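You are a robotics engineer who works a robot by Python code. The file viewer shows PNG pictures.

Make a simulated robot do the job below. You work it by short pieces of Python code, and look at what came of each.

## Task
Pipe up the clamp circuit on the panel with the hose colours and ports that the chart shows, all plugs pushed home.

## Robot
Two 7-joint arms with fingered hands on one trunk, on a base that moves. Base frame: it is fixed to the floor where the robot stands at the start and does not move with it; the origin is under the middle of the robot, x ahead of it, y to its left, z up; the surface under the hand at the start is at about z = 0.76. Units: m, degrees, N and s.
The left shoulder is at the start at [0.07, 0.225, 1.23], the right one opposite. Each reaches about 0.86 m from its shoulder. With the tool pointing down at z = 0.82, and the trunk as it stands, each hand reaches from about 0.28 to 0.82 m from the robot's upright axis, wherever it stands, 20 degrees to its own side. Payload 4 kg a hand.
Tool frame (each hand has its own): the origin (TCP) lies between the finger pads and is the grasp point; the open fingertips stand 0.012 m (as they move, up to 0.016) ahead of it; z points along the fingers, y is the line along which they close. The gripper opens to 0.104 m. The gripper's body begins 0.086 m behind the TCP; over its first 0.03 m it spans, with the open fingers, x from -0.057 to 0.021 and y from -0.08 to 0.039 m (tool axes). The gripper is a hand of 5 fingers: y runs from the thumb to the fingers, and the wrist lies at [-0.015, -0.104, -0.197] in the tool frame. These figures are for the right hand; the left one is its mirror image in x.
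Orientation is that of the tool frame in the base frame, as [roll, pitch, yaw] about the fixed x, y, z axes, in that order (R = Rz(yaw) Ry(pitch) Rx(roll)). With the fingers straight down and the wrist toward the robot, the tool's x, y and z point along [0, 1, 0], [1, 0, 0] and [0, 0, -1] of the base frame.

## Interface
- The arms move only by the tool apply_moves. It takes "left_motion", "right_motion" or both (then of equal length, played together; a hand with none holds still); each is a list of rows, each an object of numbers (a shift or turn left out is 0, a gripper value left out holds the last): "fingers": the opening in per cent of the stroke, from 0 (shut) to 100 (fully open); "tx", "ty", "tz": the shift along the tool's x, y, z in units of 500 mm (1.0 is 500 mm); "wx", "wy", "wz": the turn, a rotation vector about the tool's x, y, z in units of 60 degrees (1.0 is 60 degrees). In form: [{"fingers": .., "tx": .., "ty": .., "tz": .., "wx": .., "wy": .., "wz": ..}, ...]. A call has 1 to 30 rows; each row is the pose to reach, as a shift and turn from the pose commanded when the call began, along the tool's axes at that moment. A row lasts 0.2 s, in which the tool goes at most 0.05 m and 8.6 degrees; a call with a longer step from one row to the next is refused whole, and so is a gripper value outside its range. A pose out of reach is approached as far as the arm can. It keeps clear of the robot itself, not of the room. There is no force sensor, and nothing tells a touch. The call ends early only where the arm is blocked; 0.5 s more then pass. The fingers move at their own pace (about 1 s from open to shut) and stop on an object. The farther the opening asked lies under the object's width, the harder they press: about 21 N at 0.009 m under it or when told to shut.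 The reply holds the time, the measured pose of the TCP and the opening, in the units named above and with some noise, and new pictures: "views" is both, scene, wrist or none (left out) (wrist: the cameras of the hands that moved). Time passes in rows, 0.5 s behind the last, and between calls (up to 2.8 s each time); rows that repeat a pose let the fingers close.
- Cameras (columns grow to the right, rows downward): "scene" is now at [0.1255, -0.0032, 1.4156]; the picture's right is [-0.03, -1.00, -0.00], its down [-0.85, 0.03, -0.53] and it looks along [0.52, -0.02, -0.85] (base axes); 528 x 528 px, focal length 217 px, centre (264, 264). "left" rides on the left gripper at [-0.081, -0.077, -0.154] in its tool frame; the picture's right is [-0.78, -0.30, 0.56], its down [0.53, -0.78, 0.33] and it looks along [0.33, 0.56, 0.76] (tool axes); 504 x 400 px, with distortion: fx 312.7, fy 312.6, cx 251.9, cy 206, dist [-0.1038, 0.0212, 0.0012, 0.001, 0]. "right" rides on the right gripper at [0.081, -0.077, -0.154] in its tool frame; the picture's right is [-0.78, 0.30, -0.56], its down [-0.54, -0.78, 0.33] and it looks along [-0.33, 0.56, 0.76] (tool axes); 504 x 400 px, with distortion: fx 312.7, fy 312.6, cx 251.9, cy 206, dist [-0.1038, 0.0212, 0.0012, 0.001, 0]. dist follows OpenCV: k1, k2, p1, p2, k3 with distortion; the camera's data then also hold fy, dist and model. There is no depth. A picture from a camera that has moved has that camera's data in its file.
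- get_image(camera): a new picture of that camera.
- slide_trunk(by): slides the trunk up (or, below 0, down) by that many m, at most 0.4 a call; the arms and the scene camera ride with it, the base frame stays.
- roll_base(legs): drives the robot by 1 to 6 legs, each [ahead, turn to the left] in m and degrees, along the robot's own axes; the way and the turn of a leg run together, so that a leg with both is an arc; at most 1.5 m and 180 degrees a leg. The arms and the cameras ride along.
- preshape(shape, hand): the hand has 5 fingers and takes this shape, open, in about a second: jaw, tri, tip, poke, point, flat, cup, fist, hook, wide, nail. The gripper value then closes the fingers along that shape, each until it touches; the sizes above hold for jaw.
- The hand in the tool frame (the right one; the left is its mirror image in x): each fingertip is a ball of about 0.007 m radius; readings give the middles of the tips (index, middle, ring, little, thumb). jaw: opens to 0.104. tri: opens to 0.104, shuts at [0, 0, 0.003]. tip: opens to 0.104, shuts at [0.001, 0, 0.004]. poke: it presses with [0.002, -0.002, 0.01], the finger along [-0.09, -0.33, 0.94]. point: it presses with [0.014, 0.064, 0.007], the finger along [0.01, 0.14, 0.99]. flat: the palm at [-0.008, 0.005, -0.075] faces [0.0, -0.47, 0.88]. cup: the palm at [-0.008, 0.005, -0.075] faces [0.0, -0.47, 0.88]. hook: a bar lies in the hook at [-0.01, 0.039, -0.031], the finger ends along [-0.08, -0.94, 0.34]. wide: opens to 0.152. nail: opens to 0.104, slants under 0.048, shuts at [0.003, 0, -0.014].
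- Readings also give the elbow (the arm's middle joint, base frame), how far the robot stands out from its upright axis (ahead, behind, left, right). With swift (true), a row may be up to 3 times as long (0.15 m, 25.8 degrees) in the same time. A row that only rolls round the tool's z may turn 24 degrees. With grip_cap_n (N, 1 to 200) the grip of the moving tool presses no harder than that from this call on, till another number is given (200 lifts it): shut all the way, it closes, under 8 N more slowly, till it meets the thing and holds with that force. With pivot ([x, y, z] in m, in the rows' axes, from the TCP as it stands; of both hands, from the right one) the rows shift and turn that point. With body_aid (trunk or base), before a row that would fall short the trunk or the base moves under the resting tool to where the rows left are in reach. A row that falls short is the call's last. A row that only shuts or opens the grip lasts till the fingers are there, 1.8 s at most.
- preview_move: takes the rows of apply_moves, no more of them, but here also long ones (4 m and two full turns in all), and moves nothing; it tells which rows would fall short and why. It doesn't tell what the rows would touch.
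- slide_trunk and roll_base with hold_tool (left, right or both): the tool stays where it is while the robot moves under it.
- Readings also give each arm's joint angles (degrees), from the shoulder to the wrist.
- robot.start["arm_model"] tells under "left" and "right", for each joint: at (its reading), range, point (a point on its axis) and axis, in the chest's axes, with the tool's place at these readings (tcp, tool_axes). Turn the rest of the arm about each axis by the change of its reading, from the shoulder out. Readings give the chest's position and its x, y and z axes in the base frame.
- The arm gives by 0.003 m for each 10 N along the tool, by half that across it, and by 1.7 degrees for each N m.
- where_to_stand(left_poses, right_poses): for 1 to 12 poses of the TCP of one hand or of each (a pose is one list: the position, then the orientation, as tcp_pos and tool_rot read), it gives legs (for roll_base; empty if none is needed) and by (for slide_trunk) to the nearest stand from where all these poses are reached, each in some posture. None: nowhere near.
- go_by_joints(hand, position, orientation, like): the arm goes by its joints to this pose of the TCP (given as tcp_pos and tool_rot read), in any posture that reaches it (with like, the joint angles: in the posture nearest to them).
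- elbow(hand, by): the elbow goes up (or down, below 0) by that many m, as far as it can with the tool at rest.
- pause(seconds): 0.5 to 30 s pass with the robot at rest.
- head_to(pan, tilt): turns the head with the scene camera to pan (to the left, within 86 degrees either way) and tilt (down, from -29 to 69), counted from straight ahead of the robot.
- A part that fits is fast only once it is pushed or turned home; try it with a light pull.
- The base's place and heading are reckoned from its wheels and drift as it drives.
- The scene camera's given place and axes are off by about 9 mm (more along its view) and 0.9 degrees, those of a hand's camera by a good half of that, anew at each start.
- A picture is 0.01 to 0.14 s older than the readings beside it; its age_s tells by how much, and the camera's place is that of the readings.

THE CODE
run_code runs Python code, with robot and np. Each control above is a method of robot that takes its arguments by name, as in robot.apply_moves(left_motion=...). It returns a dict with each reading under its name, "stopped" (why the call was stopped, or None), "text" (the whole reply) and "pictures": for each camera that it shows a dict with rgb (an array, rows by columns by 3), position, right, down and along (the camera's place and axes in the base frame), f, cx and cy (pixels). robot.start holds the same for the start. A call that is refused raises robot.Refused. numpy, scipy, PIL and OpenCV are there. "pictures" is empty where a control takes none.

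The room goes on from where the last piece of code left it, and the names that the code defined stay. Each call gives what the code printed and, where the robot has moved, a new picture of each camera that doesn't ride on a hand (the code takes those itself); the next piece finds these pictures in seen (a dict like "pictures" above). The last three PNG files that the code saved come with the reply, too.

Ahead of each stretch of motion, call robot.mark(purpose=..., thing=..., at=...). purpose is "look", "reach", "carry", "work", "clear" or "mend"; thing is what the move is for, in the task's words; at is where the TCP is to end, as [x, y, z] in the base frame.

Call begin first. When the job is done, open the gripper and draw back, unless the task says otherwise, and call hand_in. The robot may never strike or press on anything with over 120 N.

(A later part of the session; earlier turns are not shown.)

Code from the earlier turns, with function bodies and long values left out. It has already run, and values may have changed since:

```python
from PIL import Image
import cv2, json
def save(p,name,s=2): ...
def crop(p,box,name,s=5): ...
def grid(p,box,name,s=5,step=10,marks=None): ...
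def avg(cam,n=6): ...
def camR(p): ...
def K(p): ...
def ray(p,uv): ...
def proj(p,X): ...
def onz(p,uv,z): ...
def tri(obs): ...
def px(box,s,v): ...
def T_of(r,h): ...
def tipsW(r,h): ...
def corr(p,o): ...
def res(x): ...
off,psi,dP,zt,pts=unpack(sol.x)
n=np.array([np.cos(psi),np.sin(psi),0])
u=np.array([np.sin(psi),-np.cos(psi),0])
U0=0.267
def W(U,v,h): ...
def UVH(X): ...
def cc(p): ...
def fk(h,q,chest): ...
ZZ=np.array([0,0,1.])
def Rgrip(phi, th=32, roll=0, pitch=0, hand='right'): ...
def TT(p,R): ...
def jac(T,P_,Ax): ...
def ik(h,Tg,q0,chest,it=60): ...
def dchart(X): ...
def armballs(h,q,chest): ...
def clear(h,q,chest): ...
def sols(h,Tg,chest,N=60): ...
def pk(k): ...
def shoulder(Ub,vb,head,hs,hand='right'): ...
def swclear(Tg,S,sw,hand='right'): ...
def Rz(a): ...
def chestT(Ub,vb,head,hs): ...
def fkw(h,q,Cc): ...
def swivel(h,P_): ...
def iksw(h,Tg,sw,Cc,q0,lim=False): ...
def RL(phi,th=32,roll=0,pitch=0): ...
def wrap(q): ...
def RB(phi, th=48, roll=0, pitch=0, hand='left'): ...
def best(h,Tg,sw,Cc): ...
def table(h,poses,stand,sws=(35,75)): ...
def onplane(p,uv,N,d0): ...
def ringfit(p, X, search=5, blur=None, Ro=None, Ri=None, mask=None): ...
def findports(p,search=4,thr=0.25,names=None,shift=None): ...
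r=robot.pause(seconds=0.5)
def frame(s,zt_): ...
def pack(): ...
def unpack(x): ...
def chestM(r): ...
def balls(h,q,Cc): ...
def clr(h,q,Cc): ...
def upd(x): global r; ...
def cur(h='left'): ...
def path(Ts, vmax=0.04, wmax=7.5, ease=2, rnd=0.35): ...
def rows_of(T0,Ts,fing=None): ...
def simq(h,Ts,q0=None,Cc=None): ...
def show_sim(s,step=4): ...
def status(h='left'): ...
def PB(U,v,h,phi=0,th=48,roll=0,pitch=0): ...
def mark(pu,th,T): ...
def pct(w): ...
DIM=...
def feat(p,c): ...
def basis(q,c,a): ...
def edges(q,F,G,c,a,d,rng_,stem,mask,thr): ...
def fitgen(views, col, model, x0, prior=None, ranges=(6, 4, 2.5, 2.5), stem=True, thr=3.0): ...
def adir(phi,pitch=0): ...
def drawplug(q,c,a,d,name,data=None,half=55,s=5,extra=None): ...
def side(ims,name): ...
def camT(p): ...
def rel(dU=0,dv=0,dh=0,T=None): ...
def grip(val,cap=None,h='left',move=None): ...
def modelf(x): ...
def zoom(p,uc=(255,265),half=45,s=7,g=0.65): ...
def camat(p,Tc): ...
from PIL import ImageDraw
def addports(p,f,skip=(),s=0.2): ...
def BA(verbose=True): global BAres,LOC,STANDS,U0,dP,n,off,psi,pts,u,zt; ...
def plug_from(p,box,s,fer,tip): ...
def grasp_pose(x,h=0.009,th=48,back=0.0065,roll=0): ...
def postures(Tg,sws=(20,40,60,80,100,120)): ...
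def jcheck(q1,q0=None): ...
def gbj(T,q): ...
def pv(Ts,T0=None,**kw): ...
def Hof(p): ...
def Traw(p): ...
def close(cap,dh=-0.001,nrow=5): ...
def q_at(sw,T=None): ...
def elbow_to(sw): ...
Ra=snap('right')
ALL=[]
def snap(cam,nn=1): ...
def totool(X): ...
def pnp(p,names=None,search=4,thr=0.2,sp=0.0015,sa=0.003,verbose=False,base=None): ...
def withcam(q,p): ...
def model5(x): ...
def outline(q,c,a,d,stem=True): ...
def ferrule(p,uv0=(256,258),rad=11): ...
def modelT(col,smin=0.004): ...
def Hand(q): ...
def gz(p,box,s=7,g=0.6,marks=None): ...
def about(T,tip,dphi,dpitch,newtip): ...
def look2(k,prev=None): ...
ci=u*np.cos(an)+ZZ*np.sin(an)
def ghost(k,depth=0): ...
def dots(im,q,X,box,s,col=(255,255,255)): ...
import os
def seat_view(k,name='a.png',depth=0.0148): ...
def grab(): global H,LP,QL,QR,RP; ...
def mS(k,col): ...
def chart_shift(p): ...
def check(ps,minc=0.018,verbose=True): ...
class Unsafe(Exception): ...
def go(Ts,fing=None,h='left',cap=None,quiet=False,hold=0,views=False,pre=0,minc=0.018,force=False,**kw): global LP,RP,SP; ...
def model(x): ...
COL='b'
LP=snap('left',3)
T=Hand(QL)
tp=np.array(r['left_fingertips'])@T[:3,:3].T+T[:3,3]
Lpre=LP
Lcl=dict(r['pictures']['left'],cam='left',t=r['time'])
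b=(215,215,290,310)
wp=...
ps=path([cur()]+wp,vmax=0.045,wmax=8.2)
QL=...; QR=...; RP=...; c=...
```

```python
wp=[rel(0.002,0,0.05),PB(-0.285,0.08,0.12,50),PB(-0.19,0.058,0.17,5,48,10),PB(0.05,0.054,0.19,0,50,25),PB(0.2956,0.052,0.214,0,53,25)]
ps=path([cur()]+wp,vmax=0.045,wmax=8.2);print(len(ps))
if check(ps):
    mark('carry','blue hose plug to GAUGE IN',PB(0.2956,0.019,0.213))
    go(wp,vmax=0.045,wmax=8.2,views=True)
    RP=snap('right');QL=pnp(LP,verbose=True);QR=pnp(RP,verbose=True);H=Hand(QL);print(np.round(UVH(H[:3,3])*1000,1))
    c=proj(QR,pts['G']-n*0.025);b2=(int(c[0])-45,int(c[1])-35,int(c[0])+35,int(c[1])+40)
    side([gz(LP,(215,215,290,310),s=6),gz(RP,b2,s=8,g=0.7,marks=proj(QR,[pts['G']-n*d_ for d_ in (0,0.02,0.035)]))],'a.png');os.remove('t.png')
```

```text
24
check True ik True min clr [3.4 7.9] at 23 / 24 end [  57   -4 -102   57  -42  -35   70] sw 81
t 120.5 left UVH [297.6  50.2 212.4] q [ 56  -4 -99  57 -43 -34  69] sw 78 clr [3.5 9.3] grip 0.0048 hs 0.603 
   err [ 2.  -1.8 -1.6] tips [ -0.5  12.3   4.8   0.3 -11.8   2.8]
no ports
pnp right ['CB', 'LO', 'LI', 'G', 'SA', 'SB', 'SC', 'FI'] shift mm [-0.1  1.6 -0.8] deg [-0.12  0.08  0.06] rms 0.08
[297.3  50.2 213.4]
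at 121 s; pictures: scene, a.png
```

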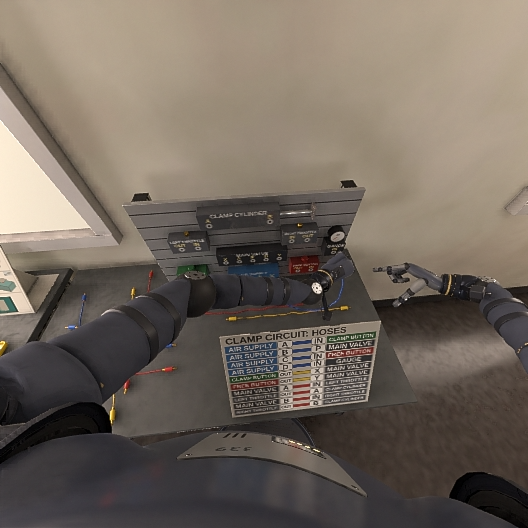

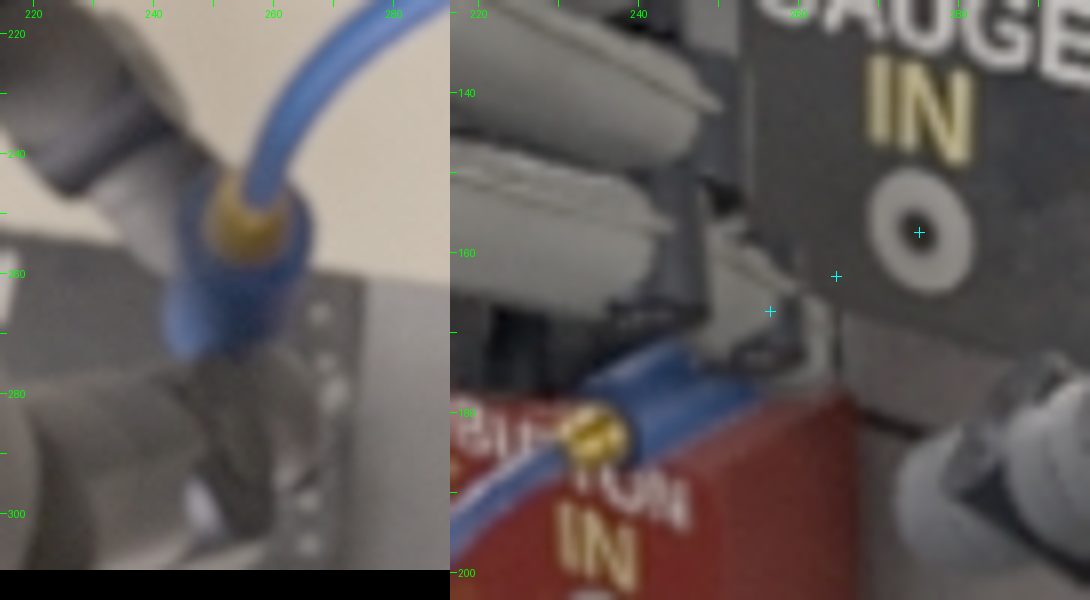

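```python
def ortho(q,U0_,U1,h0,h1,res=0.0005):
    Ug,Hg=np.meshgrid(np.arange(U0_,U1,res),np.arange(h1,h0,-res));X=W(0,0,0)+Ug[...,None]*u+Hg[...,None]*ZZ
    uv=proj(q,X.reshape(-1,3)).reshape(Ug.shape+(2,)).astype(np.float32);return cv2.remap(q['rgb'],uv[...,0],uv[...,1],cv2.INTER_CUBIC)
QRa=pnp(Ra) if False else None
R_clear=[p for p in ALL if p['cam']=='right' and 105<p['t']<106][-1];QRc=pnp(R_clear)
o1=ortho(QRc,0.245,0.345,0.17,0.27,0.00025);o2=ortho(QL,0.245,0.345,0.17,0.27,0.00025)
g=lambda a:np.clip(255*(a/255.)**0.6,0,255).astype(np.uint8)
side([Image.fromarray(g(o1)),Image.fromarray(g(o2)),Image.fromarray(LP['rgb'])],'a.png')
```

```text
at 121 s; pictures: a.png
```

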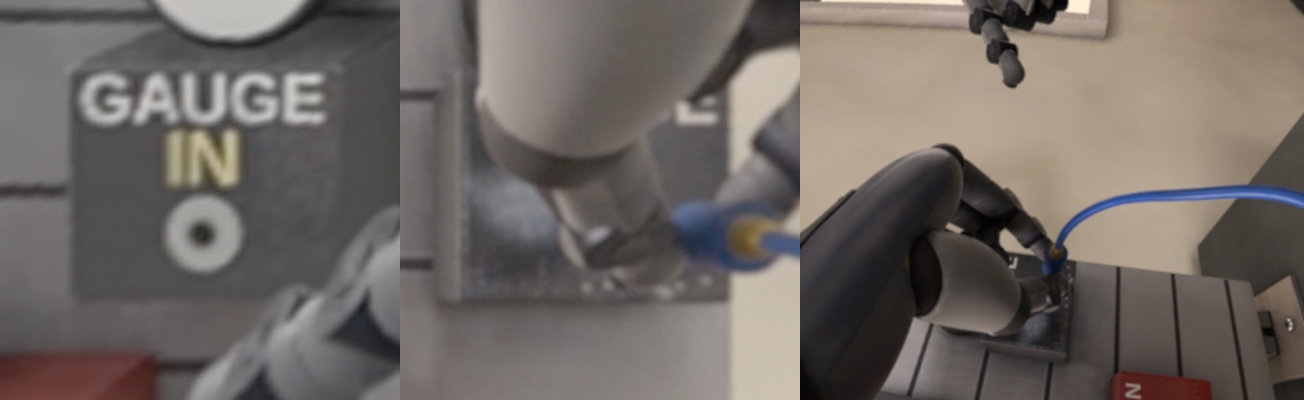

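```python
QL=dict(cc(LP));QL['position']=QL['position']+u*0.0016+ZZ*0.0005;H=Hand(QL)
LPa=snap('left',4);RPa=snap('right',4);QL=withcam(QL,LPa);QR=withcam(QR,RPa)
X,e=tri([(QR,(234.3,183)),(QL,(256.3,250.5))]);print('ferrule',np.round(UVH(X)*1000,1),e)
def polymask(*polys,inv=False):
    m=Image.new('L',(504,400),255 if inv else 0)
    for p in polys: ImageDraw.Draw(m).polygon([tuple(v) for v in p],fill=0 if inv else 255)
    return np.array(m)>0
mL=polymask([(230,230),(280,230),(280,269),(260,270),(245,274),(230,274)])
mR=polymask([(225,170),(243,168),(246,171),(243,176),(256,176),(256,192),(238,192),(238,178),(230,180)])
def mT(x): a=adir(x[3],x[4]);d=DIM['b'];return W(x[0],x[1],x[2])-a*(d['Lb']/2+d['Ls']),a,d
f0=UVH(X);x0=np.r_[f0+[0,-0.0435,0],0,0]
def pri(x):
    c,a,d=mT(x);return np.r_[(proj(QR,c-a*0.0165)-[234.3,183])/0.4,x[3]/5,x[4]/8]
xt,sd,rms,data=fitgen([(QL,mL,None),(QR,mR,None)],'b',mT,x0,ranges=(5,3,2,2),prior=pri,stem=False);print(xt*[1000,1000,1000,1,1],sd*[1000,1000,1000,1,1],rms)
T=H;tp=np.array(r['left_fingertips'])@T[:3,:3].T+T[:3,3];print(np.round(UVH(tp[[0,4]])*1000,1),np.round(UVH(mT(xt)[0])*1000,1))
side([drawplug(QL,*mT(xt),None,data[0],half=35,s=7,extra=tp),drawplug(QR,*mT(xt),None,data[1],half=35,s=7,extra=tp)],'a.png')
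```

```text
ferrule [297.   73.1 208.9] [np.float64(0.0001369596685793678), np.float64(0.0001369596685794996)]
[301.9602  30.2449 211.1428  -5.3393   2.6929] [0.6951 0.4654 0.2739 1.2697 0.4972] 0.4955417940133833
[[311.4  46.7 216.1]
 [288.8  47.7 207.6]] [299.4  57.1 209.9]
at 121 s; pictures: a.png
```

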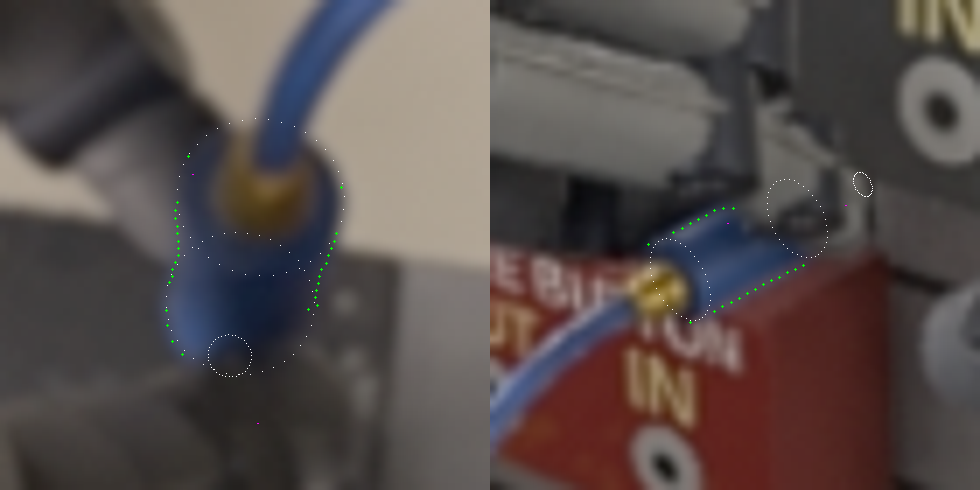

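```python
def aim(xt,k,gap,H,lead=0.0):
    d=cur()[:3,3]-H[:3,3]
    return about(cur(),W(*xt[:3])+d,-xt[3],-xt[4]-lead,pts[k]-n*gap+d)
cplug=np.linalg.inv(H)@np.r_[mT(xt)[0],1];aplug=H[:3,:3].T@mT(xt)[1]
go([aim(xt,'G',0.004,H)],views=True,vmax=0.012,ease=1)
LPa=snap('left',3);RPa=snap('right',3);QL=pnp(LPa,verbose=True);QR=pnp(RPa,verbose=True)
o2=ortho(cc(LPa),0.245,0.345,0.17,0.27,0.00025)
H=Hand(QL);c=(H@cplug)[:3];a=H[:3,:3]@aplug;print(np.round(UVH(c+a*0.027)*1000,1))
side([Image.fromarray(g(o2)),drawplug(QL,c,a,DIM['b'],None,None,half=35,s=6),drawplug(QR,c,a,DIM['b'],None,None,half=35,s=6,extra=pts['G'])],'a.png')
```

```text
t 122.0 left UVH [290.6  25.3 214.9] q [ 54  -5 -93  52 -39 -32  64] sw 73 clr [4.5 7. ] grip 0.0076 hs 0.604 
   err [-2.5  1.3  1. ] tips [ -0.6  10.8   4.5   0.2 -12.3   2.6]
no ports
pnp right ['CB', 'KI', 'SA', 'SB', 'SC', 'FO', 'FI'] shift mm [ 0.1  1.6 -1.3] deg [-0.12  0.08  0.06] rms 0.07
[293.3   4.7 213.8]
at 122 s; pictures: scene, a.png
```

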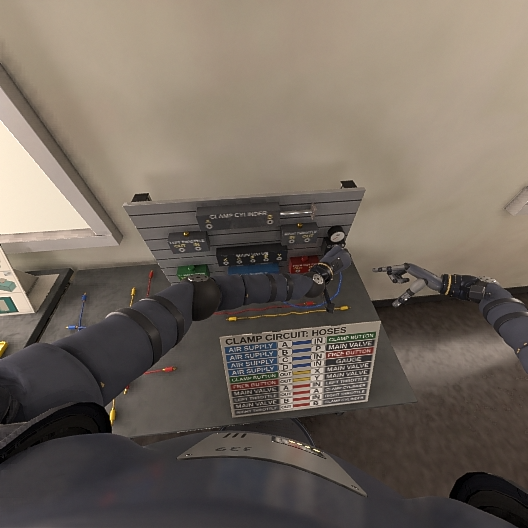

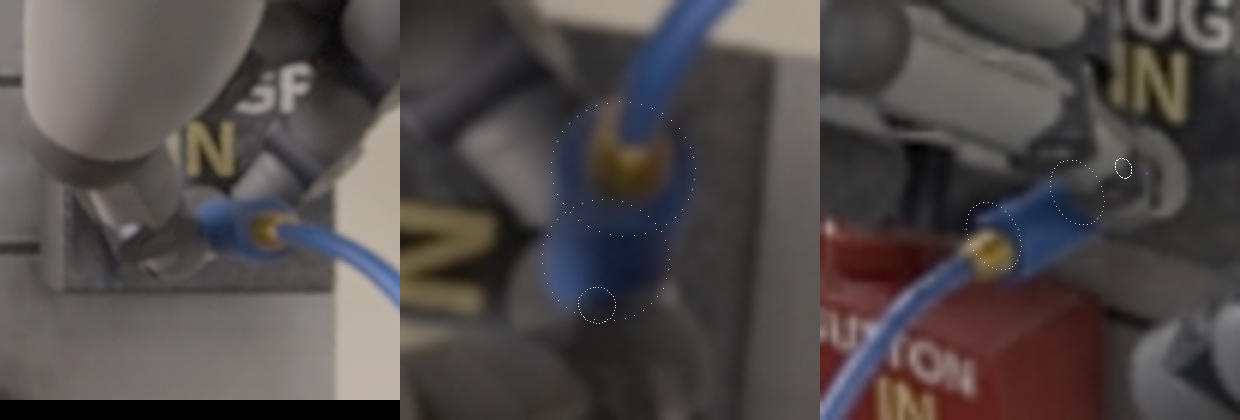

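```python
QL=dict(cc(LPa));QL['position']=QL['position']+u*0.00075-ZZ*0.0025;H=Hand(QL)
fr=ferrule(RPa,proj(QR,c-a*0.0165)+[2,2],5)[0];print(fr)
ur=proj(QR,c-a*0.0165);sh=fr-[234.3,183]
mR=polymask(np.array([(225,170),(243,168),(246,171),(243,176),(256,176),(256,192),(238,192),(238,178),(230,180)])+sh)
def pri(x):
    c,a,d=mT(x);return np.r_[(proj(QR,c-a*0.0165)-fr)/0.4,x[3]/3,x[4]/5]
c=(H@cplug)[:3];a=H[:3,:3]@aplug;x0=np.r_[UVH(c+a*0.027),0,0]
xt,sd,rms,data=fitgen([(QL,mL,None),(QR,mR,None)],'b',mT,x0,ranges=(4,3,2,2),prior=pri,stem=False);print(x0*1000,xt*[1000,1000,1000,1,1],sd*[1000,1000,1000,1,1],rms)
side([drawplug(QL,*mT(xt),None,data[0],half=35,s=6,extra=pts['G']+0.009*ci),drawplug(QR,*mT(xt),None,data[1],half=35,s=6,extra=pts['G'])],'a.png')
```

```text
[248.6623 172.3129]
[294.0857   4.662  211.2815   0.       0.    ] [293.0031   5.3362 211.3104   1.9646   0.2542] [0.4899 0.495  0.2626 1.0998 0.4964] 0.42761615133231096
at 122 s; pictures: a.png
```

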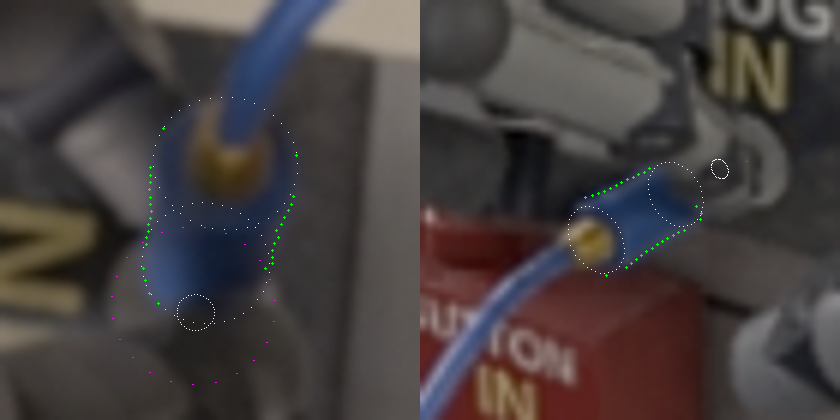

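```python
def plugfit2(k,x0,mLs=None,mRs=None,frr=True):
    c,a,d=mT(x0);fr=ferrule(QR,proj(QR,c-a*0.0165),5);fr=None if fr is None else fr[0]
    def pri(x):
        c,a,d=mT(x);return np.r_[(proj(QR,c-a*0.0165)-fr)/0.4 if fr is not None else [],x[3]/3,x[4]/5]
    return fitgen([(QL,mLs,None),(QR,mRs,None)],COL,mT,x0,ranges=(4,3,2,2),prior=pri,stem=False)
mark('work','push plug into GAUGE IN',PB(0.2956,0.012,0.213))
go([rel(0.0022,-0.002,0.0004),rel(0.0022,-0.0105,0.0004)],views=True,vmax=0.004,ease=0,rnd=0)
LPa=snap('left',2);RPa=snap('right',3);QR=pnp(RPa);QL=cc(LPa)
print(ferrule(RPa,fr+[5,-3],5),fr,proj(QR,[pts['G']-n*d_ for d_ in (0.0435,0.0395,0.031)]))
o2=ortho(cc(LPa),0.245,0.345,0.17,0.27,0.00025)
c_=proj(QR,pts['G']-n*0.02);b2=(int(c_[0])-30,int(c_[1])-25,int(c_[0])+25,int(c_[1])+25)
side([Image.fromarray(g(o2)),gz(LPa,(215,215,290,305),s=5),dots(gz(RPa,b2,s=8,g=0.7),QR,ghost('G',0.004),b2,8)],'a.png');os.remove('t.png')
```

```text
t 122.9 left UVH [293.8  16.6 215.9] q [ 55  -6 -92  49 -40 -30  65] sw 73 clr [5.2 6.2] grip 0.0077 hs 0.603 
   err [1.  1.8 0.6] tips [ -0.6  10.8   4.5  -1.1 -11.8   3.3]
(array([256.7008, 169.2056]), np.float64(33.079107996957845)) [248.6623 172.3129] [[251.8243 170.0907]
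 [254.1548 168.8452]
 [258.9887 166.2639]]
at 123 s; pictures: scene, a.png
```

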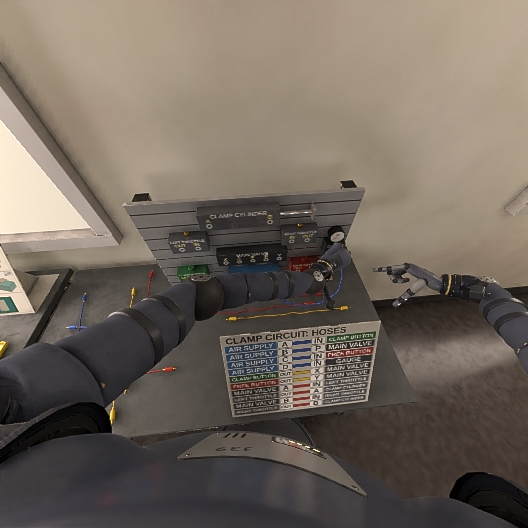

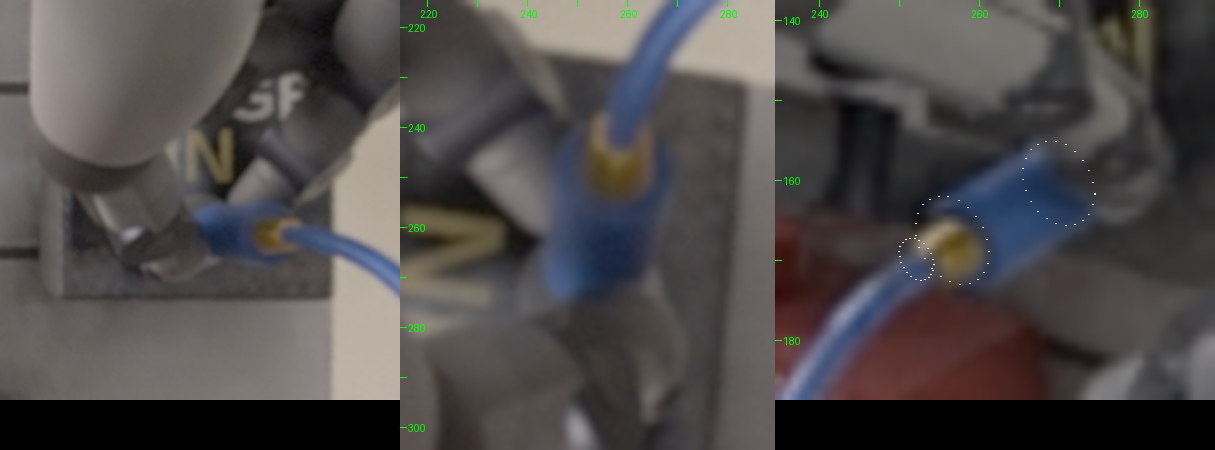

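```python
QL=dict(cc(LPa));QL['position']=QL['position']+u*0.0015-ZZ*0.0008;H=Hand(QL);print(np.round(UVH(H[:3,3])*1000,1))
sh=np.array([256.7,169.2])-[234.3,183]
mR=polymask(np.array([(225,170),(243,168),(246,171),(243,176),(254,176),(254,192),(238,192),(238,178),(230,180)])+sh)
xt,sd,rms,data=plugfit2('G',[0.2956,-0.003,0.2117,3,0],mL,mR);print(xt*[1000,1000,1000,1,1],sd*[1000,1000,1000,1,1],rms)
side([drawplug(QL,*mT(xt),None,data[0],half=30,s=6,extra=pts['G']+0.009*ci),drawplug(QR,*mT(xt),None,data[1],half=30,s=6,extra=pts['G'])],'a.png')
```

```text
[296.1  15.1 216.1]
[296.1239  -2.6149 212.365    3.0119   0.774 ] [0.6157 0.5709 0.3254 1.2819 0.5838] 0.5569079081899462
at 123 s; pictures: a.png
```

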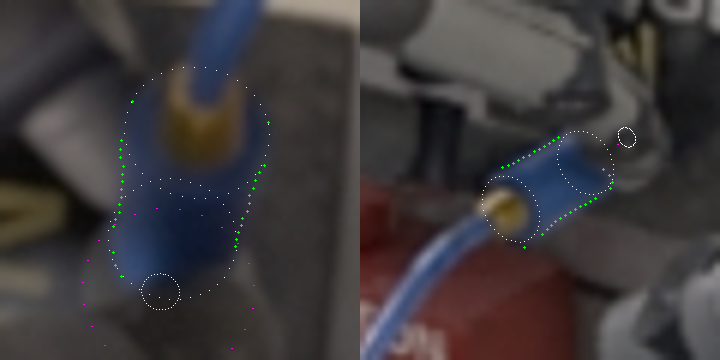

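```python
go([rel(-0.0005,-0.0065,0)],views=True,vmax=0.0035,ease=0,rnd=0,fing=0,cap=16)
LPa=snap('left',2);RPa=snap('right',3);QR=pnp(RPa);QL=cc(LPa)
print(ferrule(RPa,[258,168],5),proj(QR,[pts['G']-n*d_ for d_ in (0.0435,0.0395,0.031)]))
side([gz(LPa,(215,215,290,305),s=5),dots(gz(RPa,b2,s=8,g=0.7),QR,ghost('G',0.008),b2,8)],'a.png');os.remove('t.png')
```

```text
t 123.8 left UVH [292.9  11.9 216.4] q [ 55  -7 -92  48 -41 -29  66] sw 73 clr [5.7 5.6] grip 0.0062 hs 0.603 
   err [-0.4  1.8  0.5] tips [ -2.1  10.8   3.8  -1.1 -11.8   3.3]
(array([258.8809, 168.6699]), np.float64(32.61058191142294)) [[252.3308 170.1497]
 [254.6639 168.9061]
 [259.5025 166.3288]]
at 124 s; pictures: scene, a.png
```

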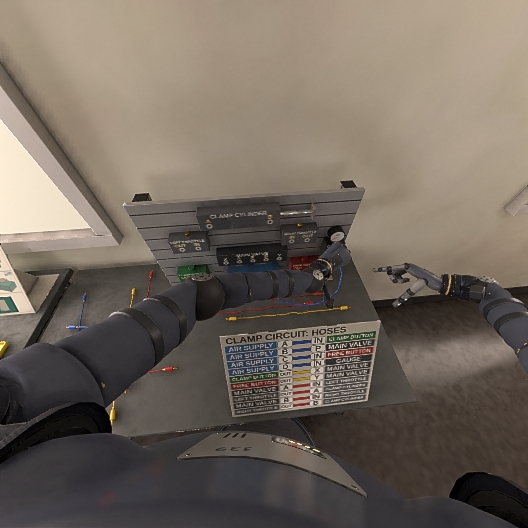

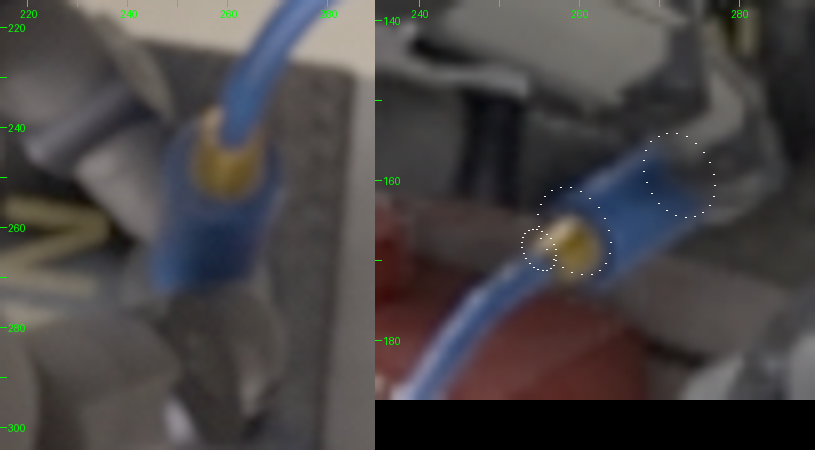

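```python
go([rel(-0.0005,0.007,0.0003)],views=True,vmax=0.0035,ease=0,rnd=0,fing=0,cap=2,pre=1)
LPa=snap('left',2);RPa=snap('right',3);QR=pnp(RPa);QL=cc(LPa)
print(ferrule(RPa,[258,168],5),proj(QR,[pts['G']-n*d_ for d_ in (0.0435,0.0395,0.031)]))
side([gz(LPa,(215,215,290,305),s=5),dots(gz(RPa,b2,s=8,g=0.7),QR,ghost('G',0.008),b2,8)],'a.png');os.remove('t.png')
```

```text
t 125.2 left UVH [293.1  13.3 214.8] q [ 55  -6 -92  49 -40 -30  65] sw 72 clr [5.5 5.9] grip 0.0063 hs 0.603 
   err [ 0.7 -5.6 -1.9] tips [ -0.8  11.6   4.8   0.6 -12.3   3.2]
(array([255.7622, 168.3159]), np.float64(42.21496314298166)) [[251.1995 169.9045]
 [253.5422 168.6565]
 [258.4012 166.07  ]]
at 125 s; pictures: scene, a.png
```

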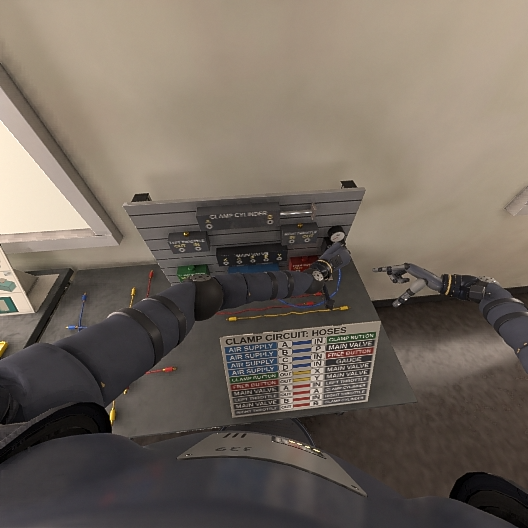

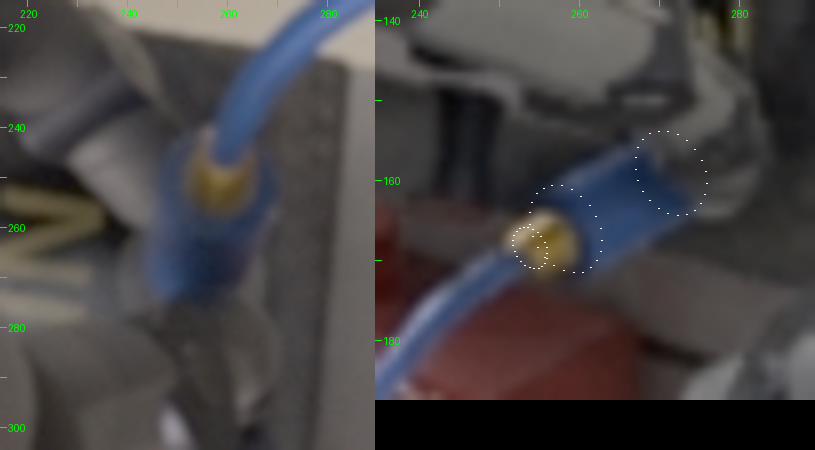

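```python
xs=np.array([0.10,0.175,-55]);Tg=grasp_pose(xs,0.0095,back=-0.007)
wp=[rel(0,0.03,0),PB(0.25,0.065,0.18,-5,50,15),PB(0.17,0.125,0.09,-35,48,3),grasp_pose(xs,0.03,back=-0.007),Tg]
ps=path([cur()]+wp);show_sim(simq('left',ps),3)
mark('mend','blue hose plug, new grip',Tg)
go(wp,fing=0,cap=5,views=True,hold=1)
Lset=LP
side([Image.fromarray(LP['rgb']),zoom(snap('right',2),(150,250),half=100,s=2,g=0.8)],'a.png')
```

```text
0 [ 54  -5 -93  52 -39 -32  63] True [4.5 7.2] sw 72
   3 [  56    7 -102   68  -32  -25   52] True [ 4.2 10.1] sw 83
   6 [ 51  15 -98  69 -50  -2  51] True [ 5.1 11.7] sw 82
   8 [ 39  19 -82  65 -59  19  36] True [ 3.3 12.9] sw 70
   9 [ 35  19 -78  62 -58  29  25] True [ 3.7 13. ] sw 67
   11 [ 33  17 -74  53 -56  37  14] True [ 4.  12.8] sw 65
t 128.1 left UVH [105.2 173.6  10.3] q [ 34  18 -77  54 -52  36  13] sw 68 clr [ 4.2 13. ] grip 0.0001 hs 0.603 
   err [-0.6  2.6  0.8] tips [-1.7  4.1  3.8  1.8 -4.8  3.5]
at 130 s; pictures: scene, a.png
```

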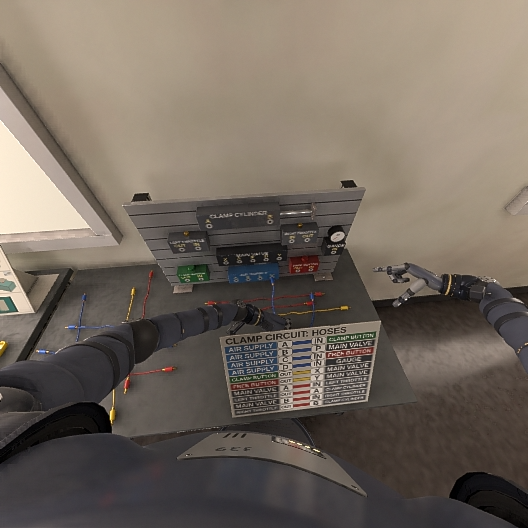

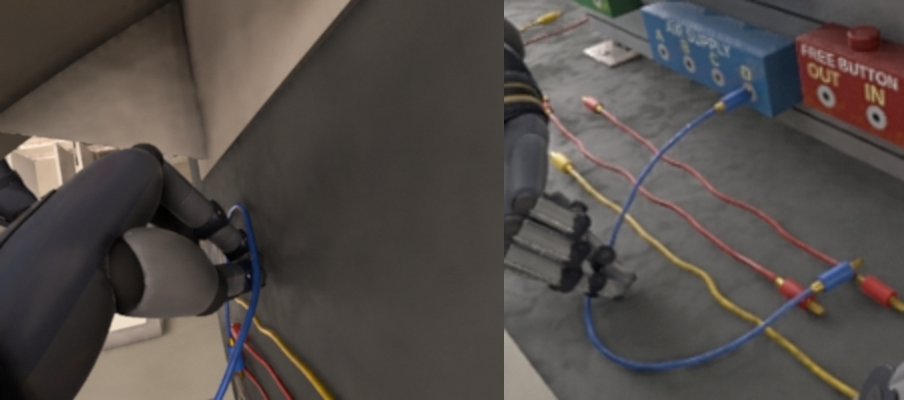

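```python
RP=snap('right',5);QR=pnp(RP,verbose=True);SP=snap('scene',5)
def pnpS(p):
    f={}
    q0=cc(p)
    return pnp(p,search=2,thr=0.42,sp=0.002,sa=0.003,verbose=True)
QS=pnpS(SP)
side([gz(RP,(170,255,270,325),s=8,g=0.8),gz(SP,(290,280,335,325),s=12,g=0.8)],'a.png');os.remove('t.png')
```

```text
pnp right ['CB', 'LI', 'RI', 'RO', 'G', 'MX', 'MA', 'MP', 'MB', 'MY', 'KO', 'KI', 'SA', 'SB', 'SC', 'FO', 'FI'] shift mm [-0.6 -0.1 -0.4] deg [-0.18  0.16 -0.08] rms 0.05
pnp scene ['CA', 'CB', 'LO', 'LI', 'RI', 'RO', 'G', 'MX', 'MA', 'MP', 'MB', 'MY', 'KO', 'KI', 'SA', 'FO'] shift mm [0.1 0.1 0.1] deg [0.   0.02 0.02] rms 0.06
at 137 s; pictures: a.png
```

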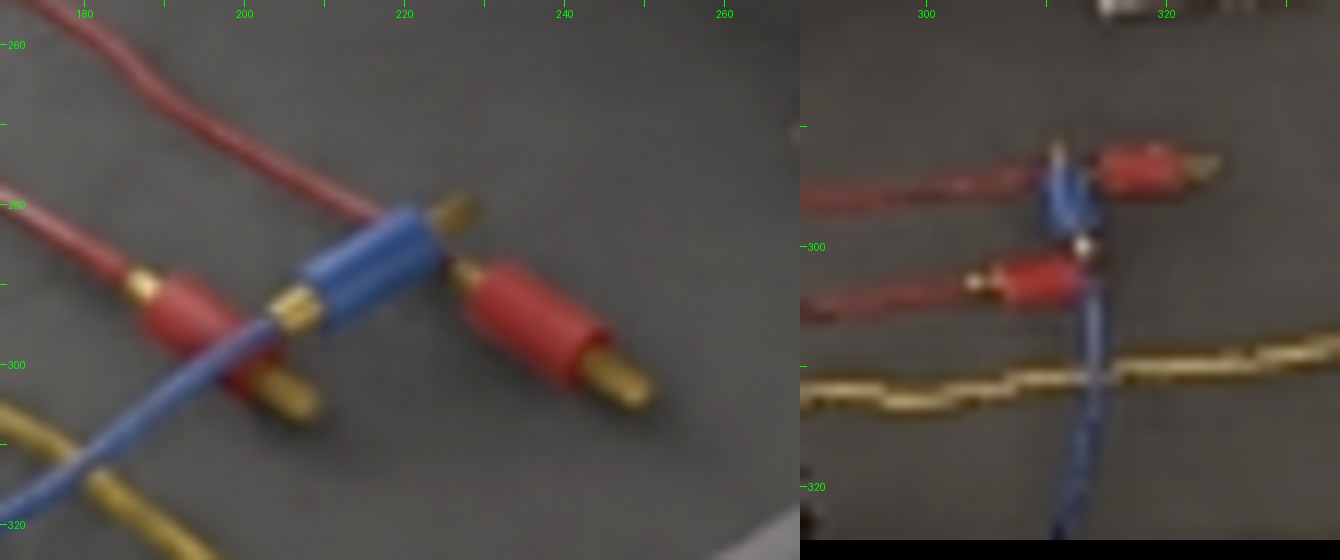

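```python
X,e=tri([(QR,(206.5,293)),(QS,(313,300))]);X2,e2=tri([(QR,(228.5,279.5)),(QS,(310.9,291.3))]);print(UVH(X),UVH(X2),e,e2)
d=UVH(X2)-UVH(X);x0=np.r_[(UVH(X)+0.4*d)[:2],np.degrees(np.arctan2(-d[0],-d[1])),(UVH(X)+0.4*d)[2],0]
x5,sd,rms,data=fitgen([(QR,None,None),(QS,None,None)],'b',model5,x0,ranges=(2,2,1.5));print(x0,x5,sd,rms)
for nm,a,b in [('r1R',(236.5,295),(318,293.7)),('r2R',(195.5,296.5),(309,302.8)),('r1 fer',(227.5,288.5),(313.7,294))]: print(nm,UVH(tri([(QR,a),(QS,b)])[0]))
Tg=grasp_pose(x5[:3],0.0095,back=0.004)
for hs in [0.6,0.54,0.48,0.42]:
    Cc=chestM(r);Cc[2,3]=zt+hs
    for sw in [70,100,120]:
        q,ok=iksw('left',Tg,sw,Cc,[50,5,-90,50,0,-30,20])
        if ok: print(hs,sw,np.round(q).astype(int),np.round(clr('left',q,Cc)*100,1))
```

```text
[0.2345 0.082  0.0156] [0.2371 0.0382 0.0107] [np.float64(0.0009836686569141113), np.float64(0.0009836686569140792)] [np.float64(0.0004993054008302703), np.float64(0.00049930540083028)]
[ 0.2355  0.0645 -3.3272  0.0137  0.    ] [ 0.2353  0.0643 -4.6008  0.0128 -5.8379] [0.0005 0.0005 1.8583 0.0006 2.1101] 0.44045779269542573
r1R [0.2652 0.0512 0.007 ]
r2R [0.218  0.0891 0.005 ]
r1 fer [0.2466 0.0508 0.0078]
0.54 70 [ 46  -6 -93  43 -19 -19  25] [-2.3 10. ]
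0.54 100 [  56   -9 -120   43  -18  -23   55] [ 0.5 10. ]
0.54 120 [  62  -13 -138   43  -16  -25   72] [ 1.3 10. ]
0.48 70 [ 51   1 -91  60  -4 -29  11] [-1.7 10. ]
0.48 100 [  65   -3 -118   60   -5  -30   42] [ 2. 10.]
0.48 120 [  72   -8 -134   60   -5  -31   62] [ 3. 10.]
0.42 70 [ 55   5 -89  72   5 -37   4] [ 1.5 10. ]
0.42 100 [  71    1 -115   72    4  -35   34] [ 2.9 10. ]
0.42 120 [  81   -5 -131   72    3  -35   55] [ 4. 10.]
at 137 s; pictures: none, as the robot has not moved
```

```python
q=cc(Lset);print(UVH(q['position']))
def chartpts():
    t=np.linspace(0,1,40)[:,None];E=[((-0.098,0.25,0),(0.345,0.25,0)),((-0.098,0.442,0),(0.345,0.442,0)),((0.345,0.25,0),(0.345,0.442,0)),((0.345,0.442,0),(0.345,0.28,0.252)),((-0.098,0.28,0.252),(0.345,0.28,0.252))]
    X=np.vstack([np.array(a)*(1-t)+np.array(b)*t for a,b in E]);return np.array([W(*x_) for x_ in X])
X=chartpts();ok=((X-q['position'])@q['along'])>0.6*np.linalg.norm(X-q['position'],axis=1)
i1=dots(gz(Lset,(0,0,380,220),s=2,g=0.6),q,X[ok],(0,0,380,220),2,(0,255,255))
ok=((X-QR['position'])@QR['along'])>0.6*np.linalg.norm(X-QR['position'],axis=1)
i2=dots(gz(RP,(0,180,200,400),s=2,g=0.6),QR,X[ok],(0,180,200,400),2,(0,255,255))
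side([i1,i2],'a.png');os.remove('t.png')
```

```text
[-0.0741  0.2062  0.0509]
at 137 s; pictures: a.png
```

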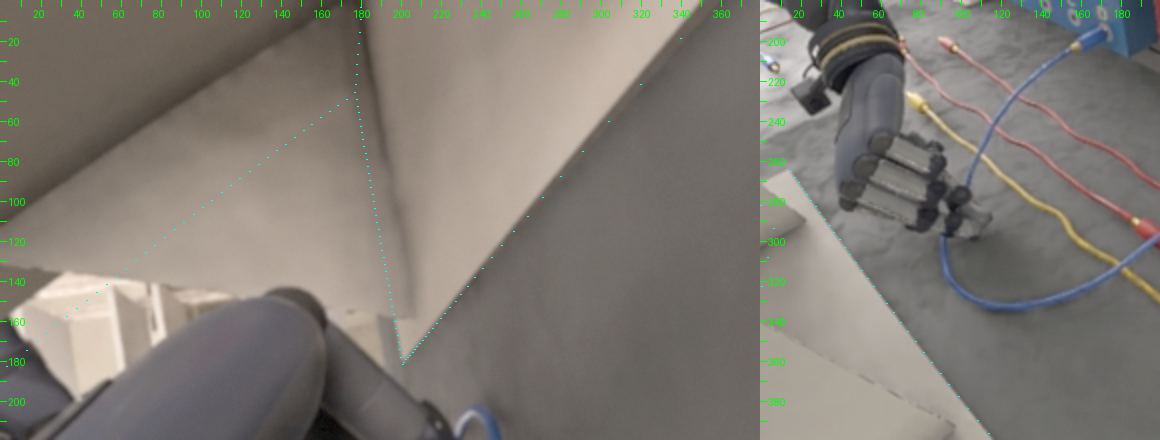

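```python
print(UVH(onz(q,(205,158),zt+0.004)),UVH(onz(QR,(22,289),zt+0.004)),UVH(onz(QR,(97,393),zt+0.004)))
gu=UVH(onz(q,(205,158),zt+0.004))[0];print(UVH(onplane(q,(0,131),u,gu+U0)))
_dch=dchart
def dchart(X):
    d=_dch(X);p=UVH(X).reshape(-1,3)
    for g_ in GUS:
        dd=np.sqrt((p[:,0]-g_)**2+np.clip(0.262-p[:,1],0,None)**2+np.clip(p[:,2]-0.22,0,None)**2);inside=(p[:,1]-0.28)*0.84+(p[:,2]-0.252)*0.54<0
        d=np.where(inside,np.minimum(d,dd),d)
    return d
GUS=[-0.045,0.29]
```

```text
[0.2408 0.2622 0.004 ] [-0.015   0.2614  0.004 ] [0.2388 0.2611 0.004 ]
[0.2408 0.3162 0.1885]
at 137 s; pictures: none, as the robot has not moved
```

```python
GUS=[-0.015,0.24]
def dchart(X):
    d=_dch(X);p=UVH(X).reshape(-1,3)
    for g_ in GUS:
        dd=np.sqrt((p[:,0]-g_)**2+(np.clip(0.262+0.286*p[:,2]-p[:,1],0,None)*0.96)**2+np.clip(p[:,2]-0.19,0,None)**2);inside=(p[:,1]-0.28)*0.84+(p[:,2]-0.252)*0.54<0
        d=np.where(inside,np.minimum(d,dd),d)
    return d
def simtrunk(by,T=None,q=None,h='left'):
    T=cur(h) if T is None else T;q=np.array(r[h+'_joint angles'],float) if q is None else q;out=[]
    for s_ in np.linspace(0,1,8):
        Cc=chestM(r);Cc[2,3]+=by*s_;o=simq(h,[T],q,Cc)[0];q=o[0];out.append(o)
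    return out,q,Cc
Tm=PB(0.165,0.10,0.085,-25)
s=simq('left',path([cur(),rel(dh=0.04),Tm]));show_sim(s,10)
o,q2,Cc=simtrunk(-0.15,Tm,s[-1][0]);show_sim(o,10)
Th=grasp_pose(x5[:3],0.04,back=0.004);Tg=grasp_pose(x5[:3],0.0145,back=0.004)
s=simq('left',path([Tm,Th])+path([Th,Tg])+path([Tg,PB(0.26,0.058,0.12,0,48,10),PB(0.2956,0.052,0.214,0,48,10)]),q2,Cc);show_sim(s,4)
o,q3,_=simtrunk(-0.15,h='right');show_sim(o,10)
```

```text
0 [ 35  19 -78  57 -53  34  16] True [ 4.2 13. ] sw 69
   3 [ 43  20 -89  68 -58  12  41] True [ 3.7 12.7] sw 77
   6 [  57   13 -112   67  -47  -11   59] True [ 4.6 11.1] sw 97
   0 [  57   13 -112   67  -47  -11   59] True [ 4.6 11.1] sw 97
   1 [  63   13 -117   72  -41  -14   58] True [ 4.6 11.1] sw 102
   7 [  88   15 -130   93  -19  -21   56] True [ 4.6 11.1] sw 119
   0 [  87   12 -130   91  -17  -23   57] True [ 4.8 11.1] sw 120
   4 [  81   -6 -133   71    3  -34   58] True [ 4.3 10. ] sw 122
   8 [  78   -6 -132   68    0  -34   59] True [ 3.9 10. ] sw 120
   12 [  90   -5 -125   77    7  -39   60] True [4.7 9.2] sw 120
   15 [  99   -8 -124   77   19  -36   56] True [1.9 8.7] sw 124
   0 [ 41  46 -49  43 143 -75 -64] True [14.2 47.5] sw 76
   7 [ 46  61 -47  68 143 -69 -45] True [14.2 51.8] sw 77
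at 137 s; pictures: none, as the robot has not moved
```

```python
mark('mend','blue hose plug',Tg)
go([rel(dh=0.04),Tm],fing=[0,0,10,23,23],cap=200)
upd(robot.slide_trunk(by=-0.15,hold_tool='both'));status();status('right')
go([Th],views=True,vmax=0.025,fing=pct(0.022))
RP=snap('right',3);QR=pnp(RP,verbose=True);LP=snap('left',3);QL=pnp(LP,verbose=True);H=Hand(QL);print(np.round((H[:3,3]-cur()[:3,3])*1000,1))
x6,sd,rms,data=fitgen([(QL,None,None),(QR,None,None)],'b',model5,x5,ranges=(5,3,2,2));print(x5,x6,sd,rms)
side([drawplug(QL,*model5(x6),None,data[0],half=45,s=4),drawplug(QR,*model5(x6),None,data[1],half=45,s=4),Image.fromarray(LP['rgb'])],'a.png')
```

```text
t 140.1 left UVH [165.9  98.1  84.7] q [  58   13 -113   67  -44  -11   57] sw 98 clr [ 4.6 11.2] grip 0.0231 hs 0.603 
   err [ 0.9 -1.9 -0.3] tips [ -0.6  19.1   3.5  -0.2 -20.    3.1]
t 142.9 left UVH [165.   99.8  85.9] q [  89   14 -130   94  -18  -22   56] sw 120 clr [ 4.7 11.1] grip 0.0231 hs 0.452 
t 142.9 right UVH [405.9 167.6 227.6] q [ 45  61 -46  68 143 -69 -44] sw 76 clr [14.1 51.9] grip 0.1039 hs 0.452 
t 144.7 left UVH [235.9  69.3  40.2] q [  74    0 -120   71    4  -35   40] sw 105 clr [ 4.1 10.1] grip 0.0219 hs 0.453 
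   err [0.9 1.1 0.2] tips [  1.   18.    4.2   0.2 -18.9   2.7]
pnp right ['CB', 'LO', 'LI', 'RI', 'RO', 'G', 'MX', 'MA', 'MP', 'MB', 'MY', 'KO', 'KI', 'SA', 'SB', 'SC', 'FO', 'FI'] shift mm [-0.8 -0.1 -0.6] deg [-0.2   0.17 -0.09] rms 0.09
pnp left ['FI'] shift mm [ 1.1 -0.6  0.7] deg [ 0.04  0.06 -0.01] rms 0.01
[ 0.2 -0.9 -1.3]
[ 0.2353  0.0643 -4.6008  0.0128 -5.8379] [0.2372 0.0631 1.4327 0.0087 2.7732] [0.0002 0.0003 0.7605 0.0001 0.8189] 0.33537634449796117
at 145 s; pictures: scene, a.png
```

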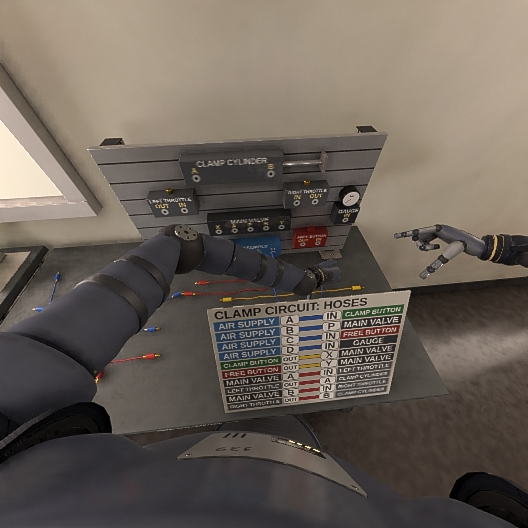

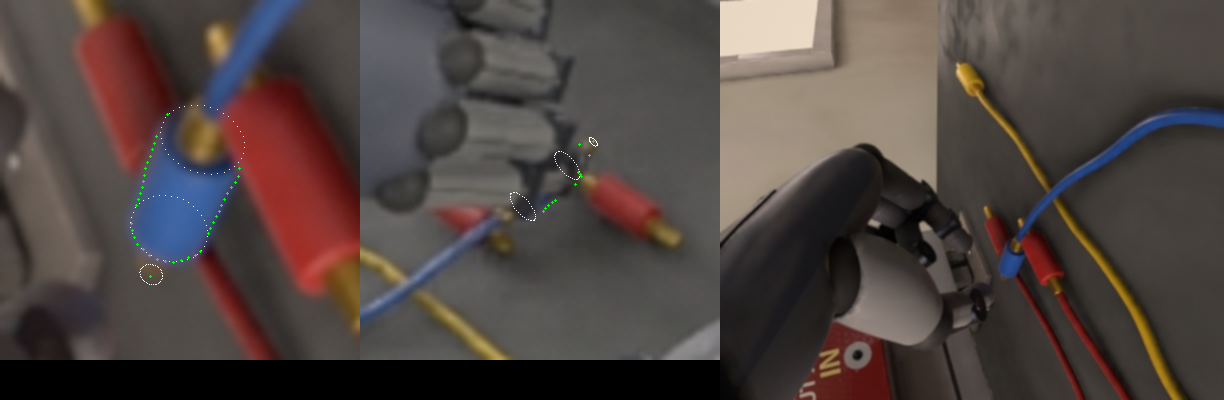

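```python
Rold=[p for p in ALL if p['cam']=='right' and 128<p['t']<129][-1];QRo=pnp(Rold)
x6,sd,rms,data=fitgen([(QL,None,None),(QRo,None,None)],'b',model5,x5,ranges=(4,3,2,2));print(x6,sd,rms)
side([drawplug(QL,*model5(x6),None,data[0],half=35,s=5),drawplug(QRo,*model5(x6),None,data[1],half=25,s=7)],'b.png')
d=cur()[:3,3]-H[:3,3]
Tg=grasp_pose(x6[:3],x6[3]+0.002,back=0.0045);Tg[:3,3]+=d
go([Tg],views=True,vmax=0.012,fing=pct(0.021))
LP=snap('left',3);QL=pnp(LP,verbose=True);H=Hand(QL);RP=snap('right',3);QR=pnp(RP)
tp=np.array(r['left_fingertips'])@H[:3,:3].T+H[:3,3];print(np.round(UVH(tp[[0,4]])*1000,1))
side([drawplug(QL,*model5(x6),None,None,half=45,s=5,extra=tp),drawplug(QR,*model5(x6),None,None,half=32,s=7,extra=tp)],'a.png')
```

```text
[ 0.2345  0.0642 -8.1274  0.011  -5.8359] [0.0001 0.0004 0.9286 0.0001 0.8843] 0.6344944087276745
t 146.0 left UVH [233.5  69.5  13.2] q [  70    0 -119   68   -2  -30   40] sw 104 clr [3.5 9.7] grip 0.0219 hs 0.453 
   err [ 0.4  0.5 -1. ] tips [  1.   18.    4.2   0.2 -18.9   2.7]
no ports
[[250.5  66.6  11.7]
 [213.8  62.9  12.3]]
at 146 s; pictures: scene, b.png, a.png
```

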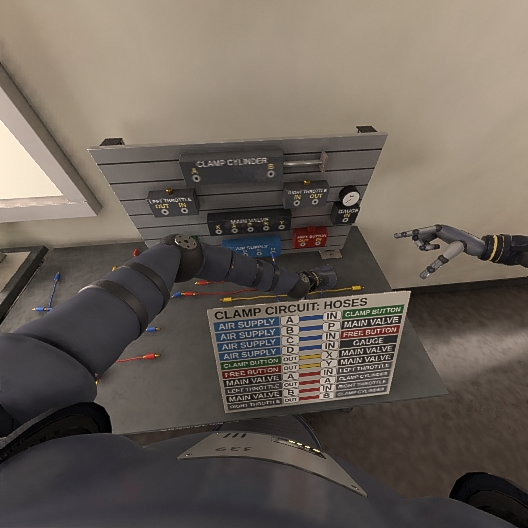

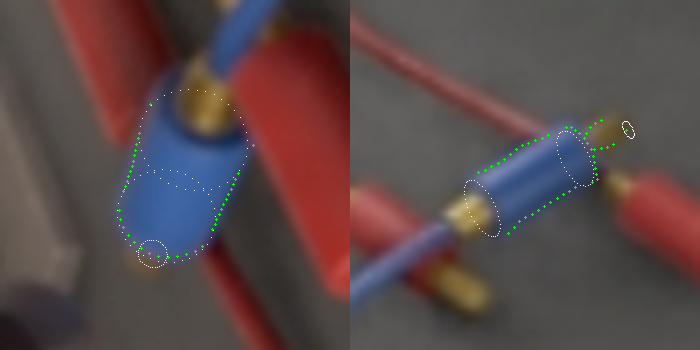

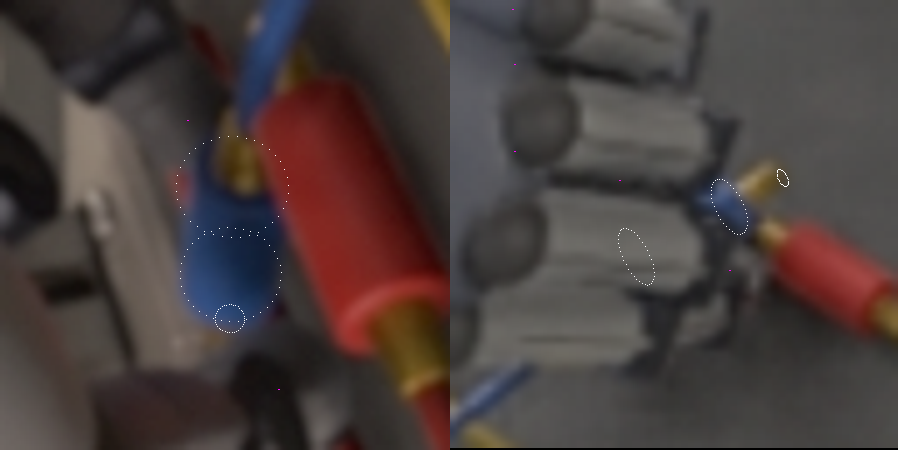

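```python
def closeat(T=None,cap=5,nrow=5):
    global LP
    T=cur() if T is None else T
    upd(robot.apply_moves(left_motion=rows_of(cur(),[T]*nrow,0),grip_cap_n=cap,views='wrist'));status();print('tips',np.round(np.array(r['left_fingertips'])[[0,4]].ravel()*1000,1))
    LP=dict(r['pictures']['left'],cam='left',t=r['time']);ALL.append(LP)
p0=cur()[:3,3];T=about(cur(),p0,10,0,p0-n*0.002+u*0.0015-ZZ*0.0005)
go([T],views=True,ease=0,wmax=5);Lpre=LP
closeat()
RP=snap('right',3);c_=proj(QR,cur()[:3,3]);b=(215,215,290,310)
side([gz(Lpre,b,s=4,g=0.7),gz(LP,b,s=4,g=0.7),zoom(RP,c_,half=32,s=6,g=0.7)],'a.png');os.remove('t.png')
```

```text
t 147.0 left UVH [234.2  70.   13.6] q [  67   -2 -115   66    2  -40   38] sw 97 clr [ 1.9 10.6] grip 0.0219 hs 0.453 
   err [-0.8 -1.4  0.9] tips [  1.   18.    4.2   0.2 -18.9   2.7]
t 149.0 left UVH [234.2  70.1  13.2] q [  67   -2 -115   66    2  -40   38] sw 97 clr [ 1.9 10.7] grip 0.0048 hs 0.453 
tips [ -0.9   9.4   5.5  -0.3 -13.8   2.8]
at 149 s; pictures: scene, a.png
```

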